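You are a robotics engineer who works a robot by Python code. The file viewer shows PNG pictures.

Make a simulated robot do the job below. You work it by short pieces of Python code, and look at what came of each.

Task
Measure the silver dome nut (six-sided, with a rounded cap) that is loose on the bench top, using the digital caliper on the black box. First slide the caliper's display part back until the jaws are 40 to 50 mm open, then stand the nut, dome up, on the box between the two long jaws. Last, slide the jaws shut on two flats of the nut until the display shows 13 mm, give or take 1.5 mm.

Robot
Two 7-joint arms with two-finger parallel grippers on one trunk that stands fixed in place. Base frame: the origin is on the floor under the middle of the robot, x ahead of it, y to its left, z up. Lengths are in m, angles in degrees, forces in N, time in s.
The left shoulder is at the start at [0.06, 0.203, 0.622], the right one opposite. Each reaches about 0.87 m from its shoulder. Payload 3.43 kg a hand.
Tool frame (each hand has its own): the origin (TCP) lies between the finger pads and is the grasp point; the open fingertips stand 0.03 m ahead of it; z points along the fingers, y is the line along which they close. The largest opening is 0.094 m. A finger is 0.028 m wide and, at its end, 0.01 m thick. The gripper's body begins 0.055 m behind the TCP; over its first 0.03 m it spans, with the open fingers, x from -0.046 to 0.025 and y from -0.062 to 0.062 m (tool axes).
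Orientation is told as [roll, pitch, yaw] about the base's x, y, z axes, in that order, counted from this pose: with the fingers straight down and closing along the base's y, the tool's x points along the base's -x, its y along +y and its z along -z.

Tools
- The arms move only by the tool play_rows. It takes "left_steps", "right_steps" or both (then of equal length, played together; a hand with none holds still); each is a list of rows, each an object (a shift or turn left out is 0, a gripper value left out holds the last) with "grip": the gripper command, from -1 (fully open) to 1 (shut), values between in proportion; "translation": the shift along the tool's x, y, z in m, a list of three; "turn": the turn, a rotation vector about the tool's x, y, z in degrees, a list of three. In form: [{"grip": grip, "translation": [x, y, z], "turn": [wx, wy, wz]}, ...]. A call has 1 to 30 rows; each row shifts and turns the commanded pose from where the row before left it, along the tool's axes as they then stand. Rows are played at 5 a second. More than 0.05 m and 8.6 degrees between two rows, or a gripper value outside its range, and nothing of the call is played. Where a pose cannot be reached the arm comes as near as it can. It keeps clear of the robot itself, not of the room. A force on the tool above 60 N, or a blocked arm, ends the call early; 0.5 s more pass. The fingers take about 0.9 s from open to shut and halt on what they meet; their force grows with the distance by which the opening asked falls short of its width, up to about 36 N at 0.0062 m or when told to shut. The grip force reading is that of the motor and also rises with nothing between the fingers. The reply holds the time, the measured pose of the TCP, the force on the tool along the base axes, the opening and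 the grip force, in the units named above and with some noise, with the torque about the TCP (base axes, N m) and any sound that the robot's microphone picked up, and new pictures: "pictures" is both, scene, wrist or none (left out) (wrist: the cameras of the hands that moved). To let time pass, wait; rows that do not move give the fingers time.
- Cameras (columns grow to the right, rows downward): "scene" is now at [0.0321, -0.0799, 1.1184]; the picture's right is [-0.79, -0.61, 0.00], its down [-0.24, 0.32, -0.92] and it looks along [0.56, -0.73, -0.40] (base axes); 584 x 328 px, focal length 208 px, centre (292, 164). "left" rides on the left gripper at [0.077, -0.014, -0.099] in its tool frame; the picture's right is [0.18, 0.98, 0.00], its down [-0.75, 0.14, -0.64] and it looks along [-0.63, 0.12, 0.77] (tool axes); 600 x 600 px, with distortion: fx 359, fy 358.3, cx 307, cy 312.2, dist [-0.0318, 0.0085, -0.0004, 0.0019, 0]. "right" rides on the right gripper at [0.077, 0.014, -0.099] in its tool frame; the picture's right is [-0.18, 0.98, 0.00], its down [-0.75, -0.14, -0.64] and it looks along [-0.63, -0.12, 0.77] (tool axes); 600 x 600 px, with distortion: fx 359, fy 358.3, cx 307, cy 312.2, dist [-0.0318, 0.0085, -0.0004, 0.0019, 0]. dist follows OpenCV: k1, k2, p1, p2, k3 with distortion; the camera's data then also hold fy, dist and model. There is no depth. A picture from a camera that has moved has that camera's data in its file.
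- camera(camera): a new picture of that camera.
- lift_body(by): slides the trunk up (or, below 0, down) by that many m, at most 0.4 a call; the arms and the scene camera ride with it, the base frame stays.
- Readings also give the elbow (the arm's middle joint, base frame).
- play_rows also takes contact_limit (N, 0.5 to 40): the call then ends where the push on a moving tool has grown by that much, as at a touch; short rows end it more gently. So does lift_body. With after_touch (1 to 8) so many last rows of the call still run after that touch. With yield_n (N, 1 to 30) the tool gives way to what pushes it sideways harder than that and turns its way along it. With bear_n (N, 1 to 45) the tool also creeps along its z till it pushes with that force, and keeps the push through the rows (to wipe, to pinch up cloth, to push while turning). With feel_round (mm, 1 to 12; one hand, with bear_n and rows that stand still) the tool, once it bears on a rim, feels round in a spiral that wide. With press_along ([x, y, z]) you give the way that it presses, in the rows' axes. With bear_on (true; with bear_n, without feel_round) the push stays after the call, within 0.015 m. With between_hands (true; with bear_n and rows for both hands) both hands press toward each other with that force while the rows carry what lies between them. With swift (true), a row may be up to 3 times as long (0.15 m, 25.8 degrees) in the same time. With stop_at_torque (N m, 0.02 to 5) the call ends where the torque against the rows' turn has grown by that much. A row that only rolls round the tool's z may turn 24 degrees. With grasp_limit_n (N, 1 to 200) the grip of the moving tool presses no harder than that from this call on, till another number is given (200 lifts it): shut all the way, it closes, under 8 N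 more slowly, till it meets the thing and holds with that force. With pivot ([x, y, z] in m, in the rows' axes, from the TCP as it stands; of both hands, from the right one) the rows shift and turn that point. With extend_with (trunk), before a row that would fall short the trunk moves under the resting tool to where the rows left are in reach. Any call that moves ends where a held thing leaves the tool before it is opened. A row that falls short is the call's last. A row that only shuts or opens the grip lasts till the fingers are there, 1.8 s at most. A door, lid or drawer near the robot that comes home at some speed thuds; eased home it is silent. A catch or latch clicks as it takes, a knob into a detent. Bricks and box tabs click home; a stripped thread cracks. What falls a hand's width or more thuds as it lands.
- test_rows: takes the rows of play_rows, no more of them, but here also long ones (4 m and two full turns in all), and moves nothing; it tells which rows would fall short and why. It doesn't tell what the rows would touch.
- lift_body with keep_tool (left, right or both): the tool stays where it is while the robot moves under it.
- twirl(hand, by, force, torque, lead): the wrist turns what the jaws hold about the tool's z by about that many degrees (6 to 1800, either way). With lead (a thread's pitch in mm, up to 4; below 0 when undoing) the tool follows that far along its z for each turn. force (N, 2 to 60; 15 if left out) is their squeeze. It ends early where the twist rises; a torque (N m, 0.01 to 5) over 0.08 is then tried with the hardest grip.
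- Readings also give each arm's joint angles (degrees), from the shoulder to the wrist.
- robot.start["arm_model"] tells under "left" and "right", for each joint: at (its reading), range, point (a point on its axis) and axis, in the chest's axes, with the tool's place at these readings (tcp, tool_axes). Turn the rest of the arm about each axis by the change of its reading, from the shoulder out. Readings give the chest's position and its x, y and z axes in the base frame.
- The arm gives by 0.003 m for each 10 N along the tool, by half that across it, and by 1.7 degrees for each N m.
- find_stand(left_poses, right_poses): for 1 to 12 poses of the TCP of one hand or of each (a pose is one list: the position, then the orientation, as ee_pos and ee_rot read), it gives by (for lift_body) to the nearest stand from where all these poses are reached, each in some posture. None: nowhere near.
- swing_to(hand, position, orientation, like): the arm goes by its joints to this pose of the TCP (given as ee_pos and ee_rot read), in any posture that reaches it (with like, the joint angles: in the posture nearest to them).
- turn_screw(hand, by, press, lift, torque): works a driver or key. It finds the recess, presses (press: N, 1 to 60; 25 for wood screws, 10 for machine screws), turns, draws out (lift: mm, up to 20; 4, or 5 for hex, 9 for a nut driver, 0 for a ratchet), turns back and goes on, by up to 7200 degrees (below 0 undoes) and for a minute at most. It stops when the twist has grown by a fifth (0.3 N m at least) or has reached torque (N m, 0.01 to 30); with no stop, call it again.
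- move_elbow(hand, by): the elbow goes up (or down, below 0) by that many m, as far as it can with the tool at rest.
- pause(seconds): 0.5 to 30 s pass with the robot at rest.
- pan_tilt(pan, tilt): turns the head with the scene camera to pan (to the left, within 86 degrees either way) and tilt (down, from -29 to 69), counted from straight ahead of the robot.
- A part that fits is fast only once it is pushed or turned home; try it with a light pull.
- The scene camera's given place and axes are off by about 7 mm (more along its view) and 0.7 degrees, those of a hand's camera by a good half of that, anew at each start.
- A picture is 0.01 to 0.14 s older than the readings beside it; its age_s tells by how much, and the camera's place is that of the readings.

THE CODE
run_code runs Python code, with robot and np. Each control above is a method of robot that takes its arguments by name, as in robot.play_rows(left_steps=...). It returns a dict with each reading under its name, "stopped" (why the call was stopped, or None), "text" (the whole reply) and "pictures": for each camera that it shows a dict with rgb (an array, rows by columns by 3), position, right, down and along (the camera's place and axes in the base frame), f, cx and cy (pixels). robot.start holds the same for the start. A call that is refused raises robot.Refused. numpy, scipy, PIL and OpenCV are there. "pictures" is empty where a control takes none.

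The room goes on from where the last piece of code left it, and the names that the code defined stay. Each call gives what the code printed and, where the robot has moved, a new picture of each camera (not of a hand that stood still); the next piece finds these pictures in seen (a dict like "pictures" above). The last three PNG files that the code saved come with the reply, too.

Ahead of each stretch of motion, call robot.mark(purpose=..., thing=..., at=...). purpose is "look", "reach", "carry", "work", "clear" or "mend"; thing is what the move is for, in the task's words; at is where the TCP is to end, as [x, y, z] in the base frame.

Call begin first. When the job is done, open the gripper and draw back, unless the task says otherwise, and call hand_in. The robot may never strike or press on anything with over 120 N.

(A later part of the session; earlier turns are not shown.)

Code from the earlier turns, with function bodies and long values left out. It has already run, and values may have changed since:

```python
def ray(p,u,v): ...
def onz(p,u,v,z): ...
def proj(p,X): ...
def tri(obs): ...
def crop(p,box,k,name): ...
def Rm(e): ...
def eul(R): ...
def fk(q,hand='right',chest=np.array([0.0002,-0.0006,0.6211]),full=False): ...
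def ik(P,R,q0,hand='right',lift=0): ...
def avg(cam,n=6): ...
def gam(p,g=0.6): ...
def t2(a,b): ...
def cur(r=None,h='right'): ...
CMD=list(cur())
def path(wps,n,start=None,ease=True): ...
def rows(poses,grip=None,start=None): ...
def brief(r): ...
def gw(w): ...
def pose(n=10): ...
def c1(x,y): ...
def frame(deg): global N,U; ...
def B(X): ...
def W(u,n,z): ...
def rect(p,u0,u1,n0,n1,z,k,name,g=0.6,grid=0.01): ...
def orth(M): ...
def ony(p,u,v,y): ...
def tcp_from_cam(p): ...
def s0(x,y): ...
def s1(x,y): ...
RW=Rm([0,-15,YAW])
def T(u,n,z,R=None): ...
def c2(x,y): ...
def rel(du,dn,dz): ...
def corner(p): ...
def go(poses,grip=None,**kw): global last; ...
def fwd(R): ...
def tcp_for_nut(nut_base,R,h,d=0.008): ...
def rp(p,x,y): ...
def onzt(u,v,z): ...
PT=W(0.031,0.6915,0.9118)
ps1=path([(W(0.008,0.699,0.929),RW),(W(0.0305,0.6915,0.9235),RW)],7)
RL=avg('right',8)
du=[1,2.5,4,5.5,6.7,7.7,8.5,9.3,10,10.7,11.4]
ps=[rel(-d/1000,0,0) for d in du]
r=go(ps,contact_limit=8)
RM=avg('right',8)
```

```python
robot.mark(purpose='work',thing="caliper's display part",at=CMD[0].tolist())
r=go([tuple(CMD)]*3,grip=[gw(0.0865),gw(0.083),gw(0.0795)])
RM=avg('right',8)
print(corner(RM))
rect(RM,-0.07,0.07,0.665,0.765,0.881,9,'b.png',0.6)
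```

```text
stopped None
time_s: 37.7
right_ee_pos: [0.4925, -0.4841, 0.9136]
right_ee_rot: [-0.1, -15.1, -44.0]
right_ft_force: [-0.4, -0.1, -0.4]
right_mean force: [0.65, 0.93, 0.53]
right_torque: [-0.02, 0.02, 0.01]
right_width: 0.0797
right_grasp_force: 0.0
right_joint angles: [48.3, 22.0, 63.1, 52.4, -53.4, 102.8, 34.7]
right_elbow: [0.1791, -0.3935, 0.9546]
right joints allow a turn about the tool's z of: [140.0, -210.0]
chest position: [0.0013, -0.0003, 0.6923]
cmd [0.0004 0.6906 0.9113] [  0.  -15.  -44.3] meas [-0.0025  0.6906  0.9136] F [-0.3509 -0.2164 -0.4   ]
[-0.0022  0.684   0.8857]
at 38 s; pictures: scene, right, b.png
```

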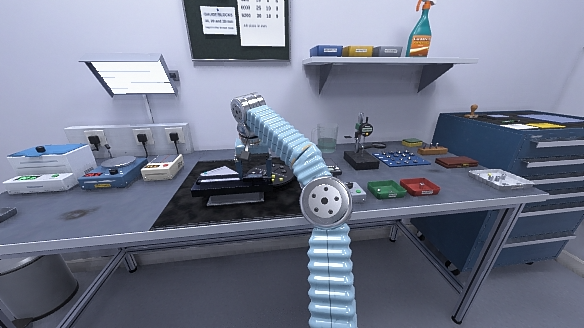

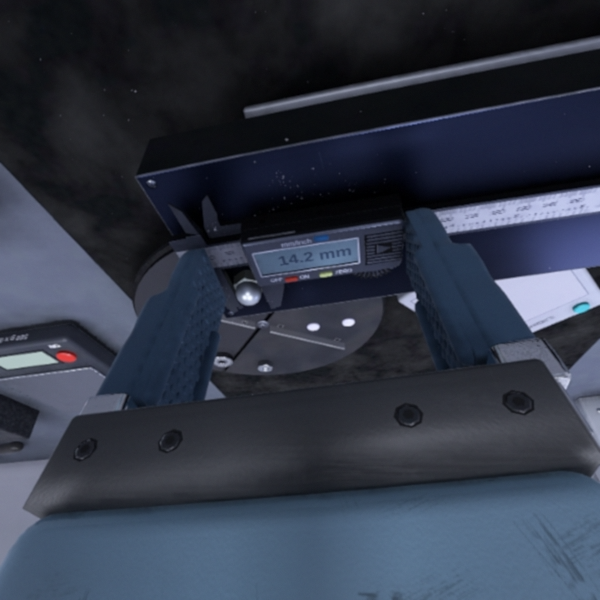

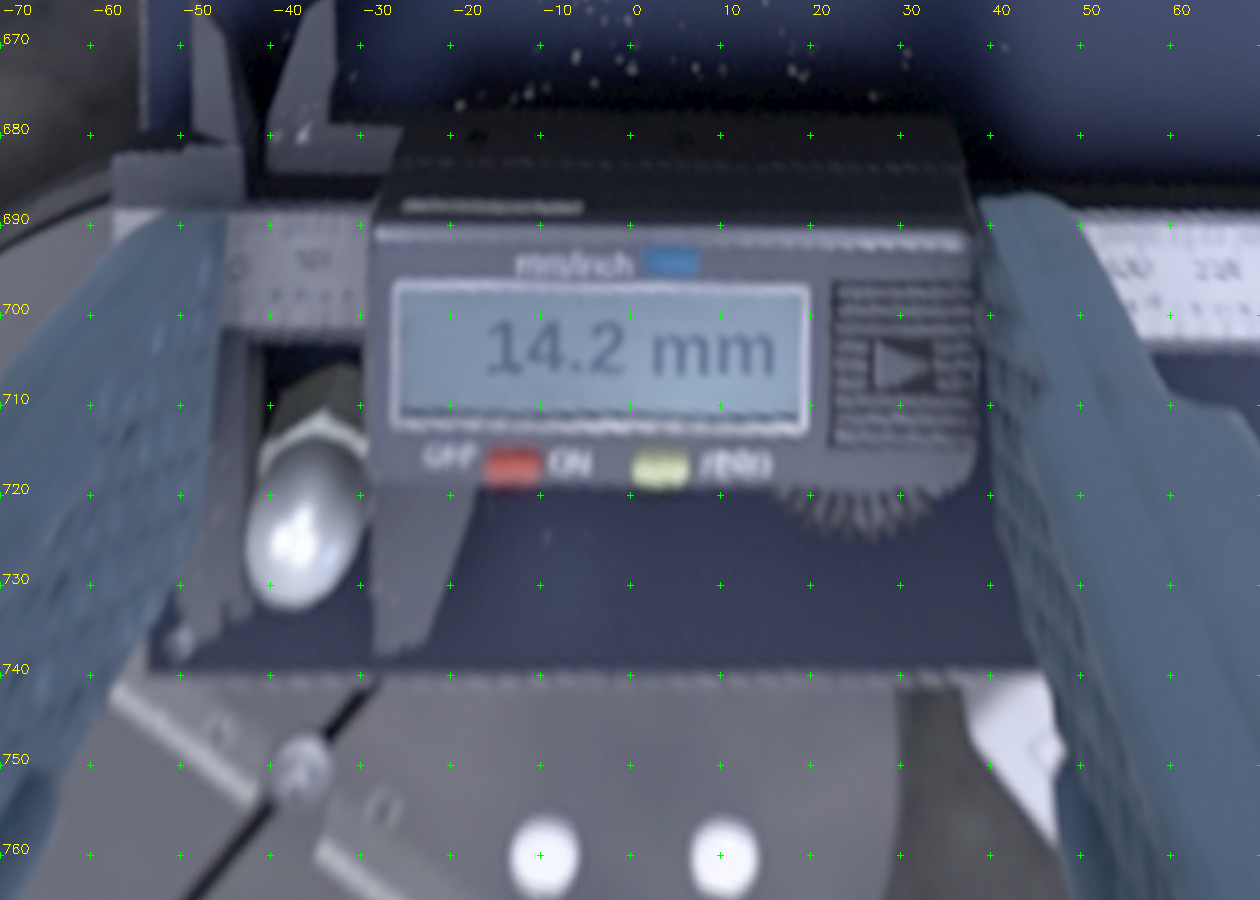

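```python
ps=[rel(-d/1000,0,0) for d in (0.7,1.4,2.0,2.6,3.2)]
robot.mark(purpose='work',thing="caliper's display part",at=ps[2][0].tolist())
r=go(ps,contact_limit=3)
RM=avg('right',8)
print(corner(RM))
rect(RM,-0.07,0.07,0.665,0.765,0.881,9,'b.png',0.6)
```

```text
stopped stopped in row 5 (right hand): the force on the tool changed by as much as was asked; the commanded pose now lies on the row's line, as far along as the tool got
time_s: 39.5
right_ee_pos: [0.4915, -0.4849, 0.9132]
right_ee_rot: [0.0, -14.9, -44.1]
right_ft_force: [0.7, 1.3, 0.7]
right_torque: [-0.01, -0.03, 0.0]
right_width: 0.0796
right_grasp_force: 0.4
right_joint angles: [48.7, 21.9, 63.1, 52.6, -53.0, 102.5, 34.5]
right_elbow: [0.1777, -0.3928, 0.9546]
right joints allow a turn about the tool's z of: [140.0, -210.0]
chest position: [0.0014, -0.0002, 0.6924]
stopped in row 5 (right hand): the force on the tool changed by as much as was asked; the commanded pose now lies on the row's line, as far along as the tool got
cmd [-0.0009  0.6905  0.9109] [  0.  -15.  -44.3] meas [-0.0038  0.6904  0.9132] F [ 1.4193 -0.407   0.7   ]
[-0.0043  0.684   0.8833]
at 40 s; pictures: scene, b.png
```

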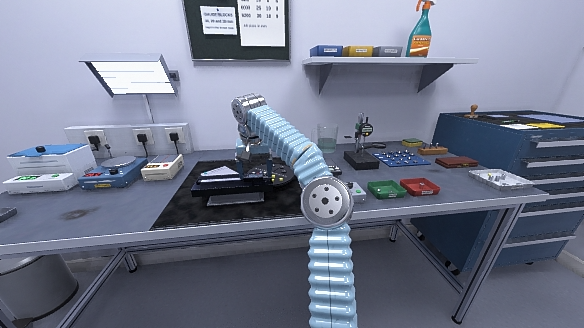

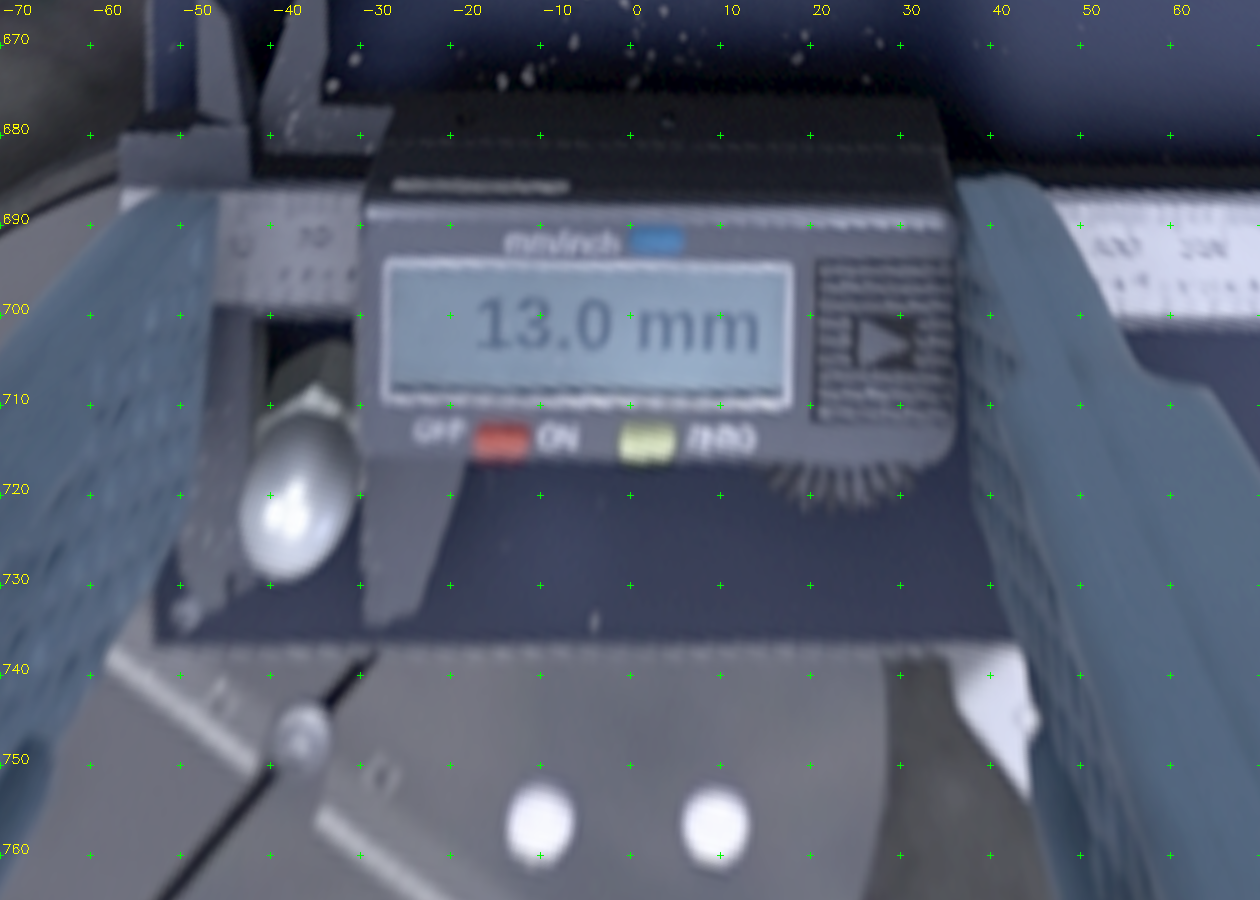

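```python
PE=W(0.004,0.62,0.975)
ps=[rel(0.002,-0.0003,0.0008),rel(0.004,-0.0015,0.005)]
ps+=path([(CMD[0]+W(0.005,-0.012,0.028),RW),(PE,RW)],8,start=ps[-1])
print(robot.test_rows(right_steps=rows(ps))['text'])
robot.mark(purpose='clear',thing="digital caliper",at=PE.tolist())
r=go(ps,grip=[None]*5+[-1]*5)
RZ_=avg('right',8)
rect(RZ_,-0.07,0.07,0.665,0.765,0.881,9,'b.png',0.6)
crop(gam(RZ_,0.55),(230,190,430,330),7,'a.png')
```

```text
every row is in reach
stopped None
time_s: 41.9
right_ee_pos: [0.4428, -0.432, 0.9787]
right_ee_rot: [0.0, -15.0, -44.0]
right_ft_force: [0.1, -0.3, -0.5]
right_torque: [0.0, 0.02, -0.02]
right_width: 0.0934
right_grasp_force: 0.1
right_joint angles: [45.7, 13.5, 63.0, 52.3, -47.9, 110.0, 36.5]
right_elbow: [0.1515, -0.3593, 0.9858]
right joints allow a turn about the tool's z of: [140.0, -210.0]
chest position: [0.0013, -0.0001, 0.6923]
cmd [0.004 0.62  0.975] [  0.  -15.  -44.3] meas [0.0001 0.6186 0.9787] F [-0.1449  0.2811 -0.5   ]
at 42 s; pictures: scene, right, b.png, a.png
```

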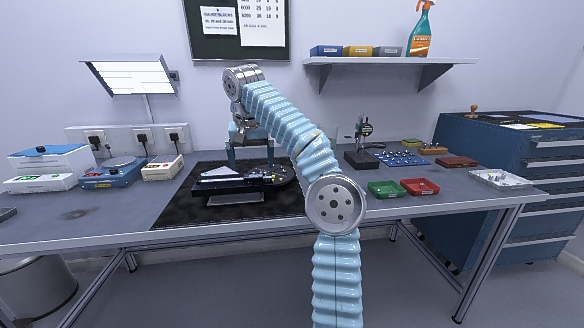

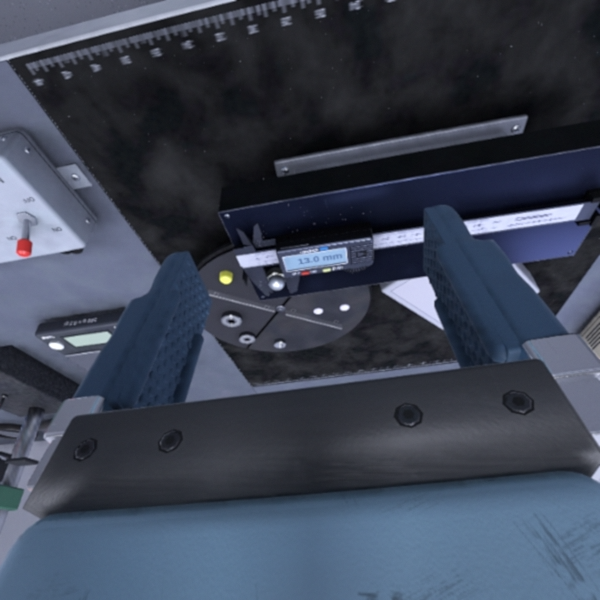

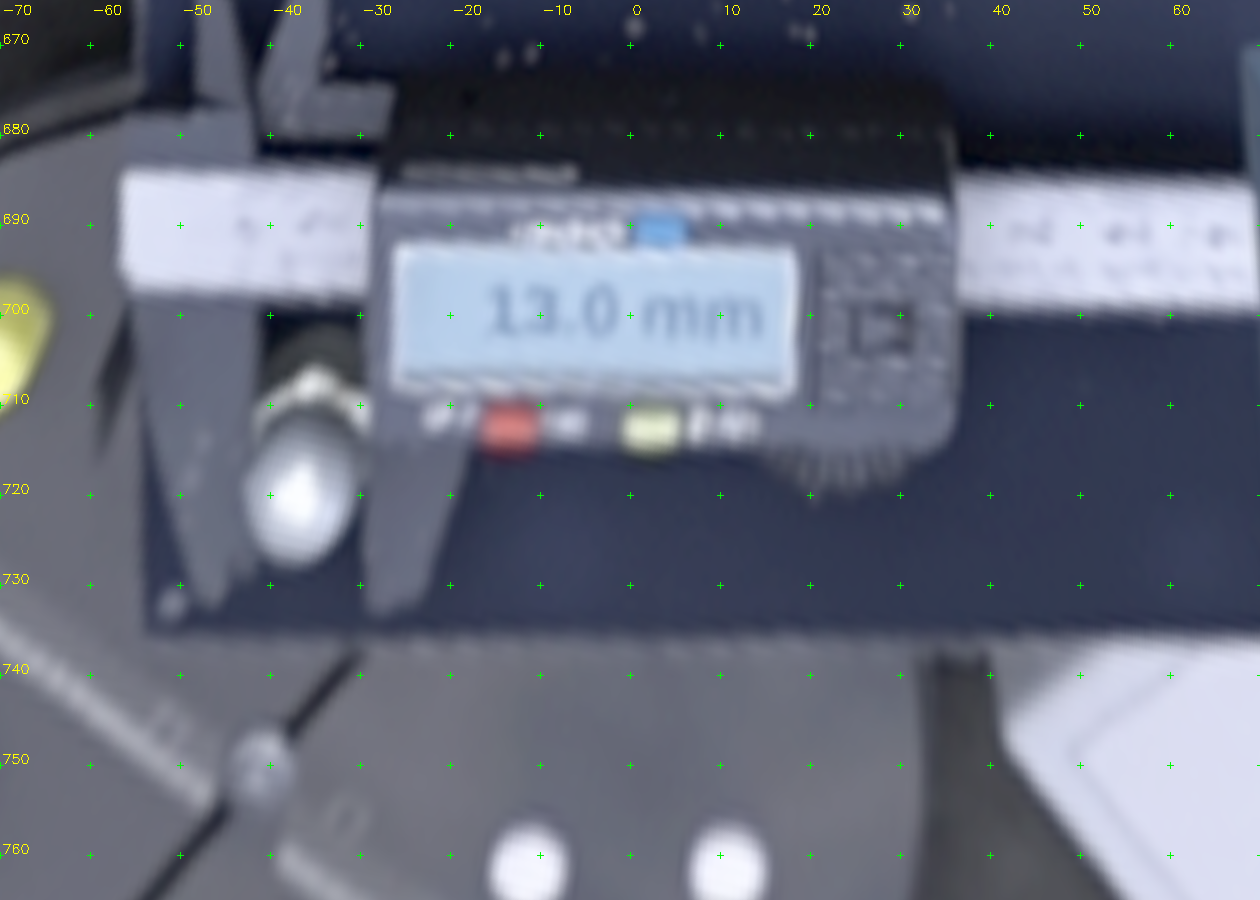

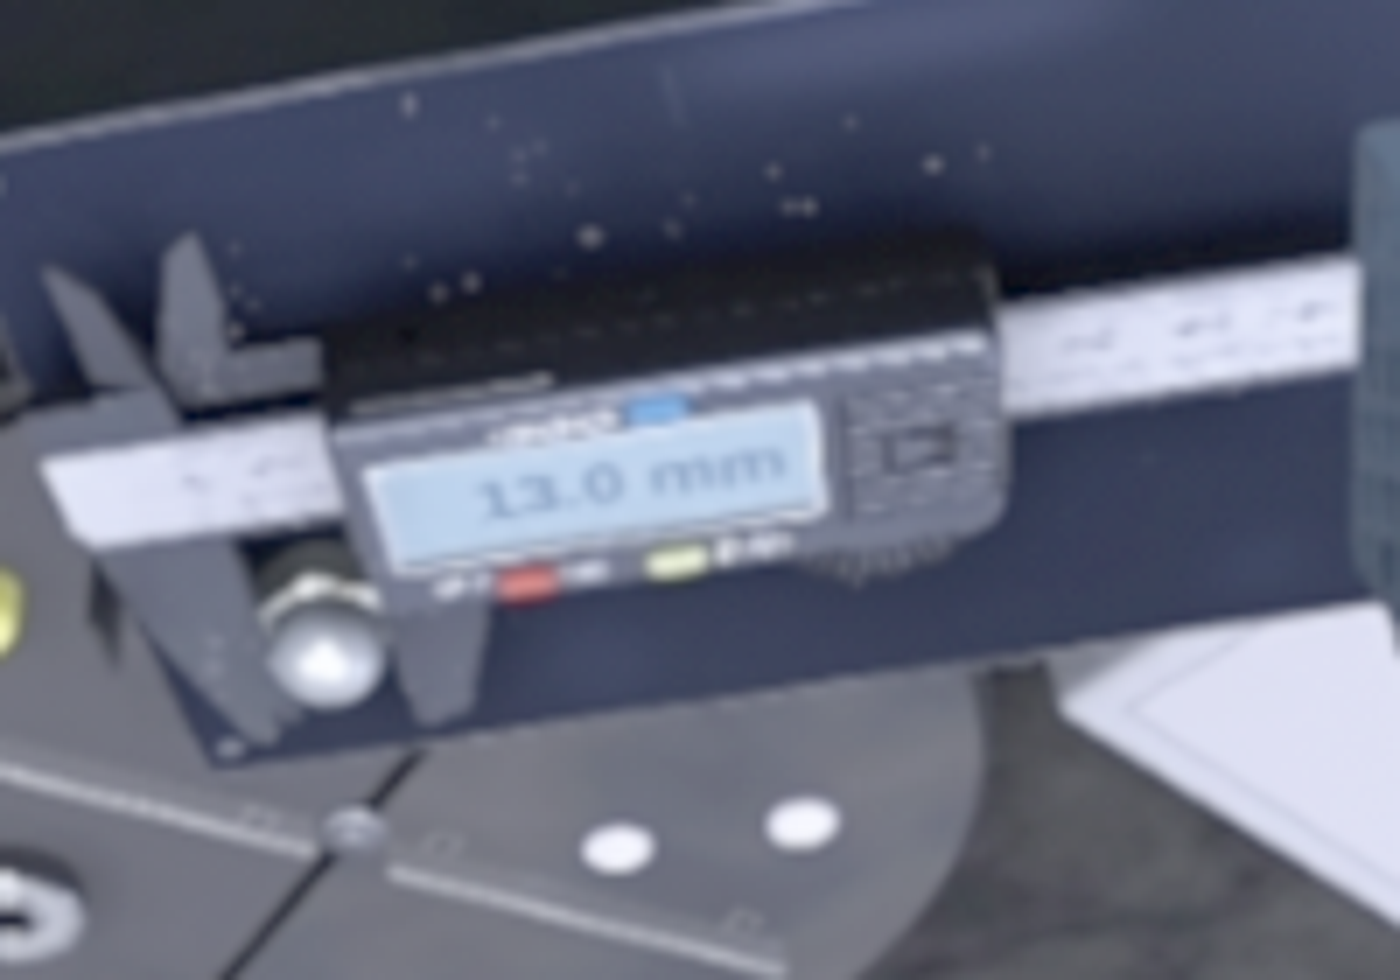

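Request:
hand_in()

```text
Handed in.
```

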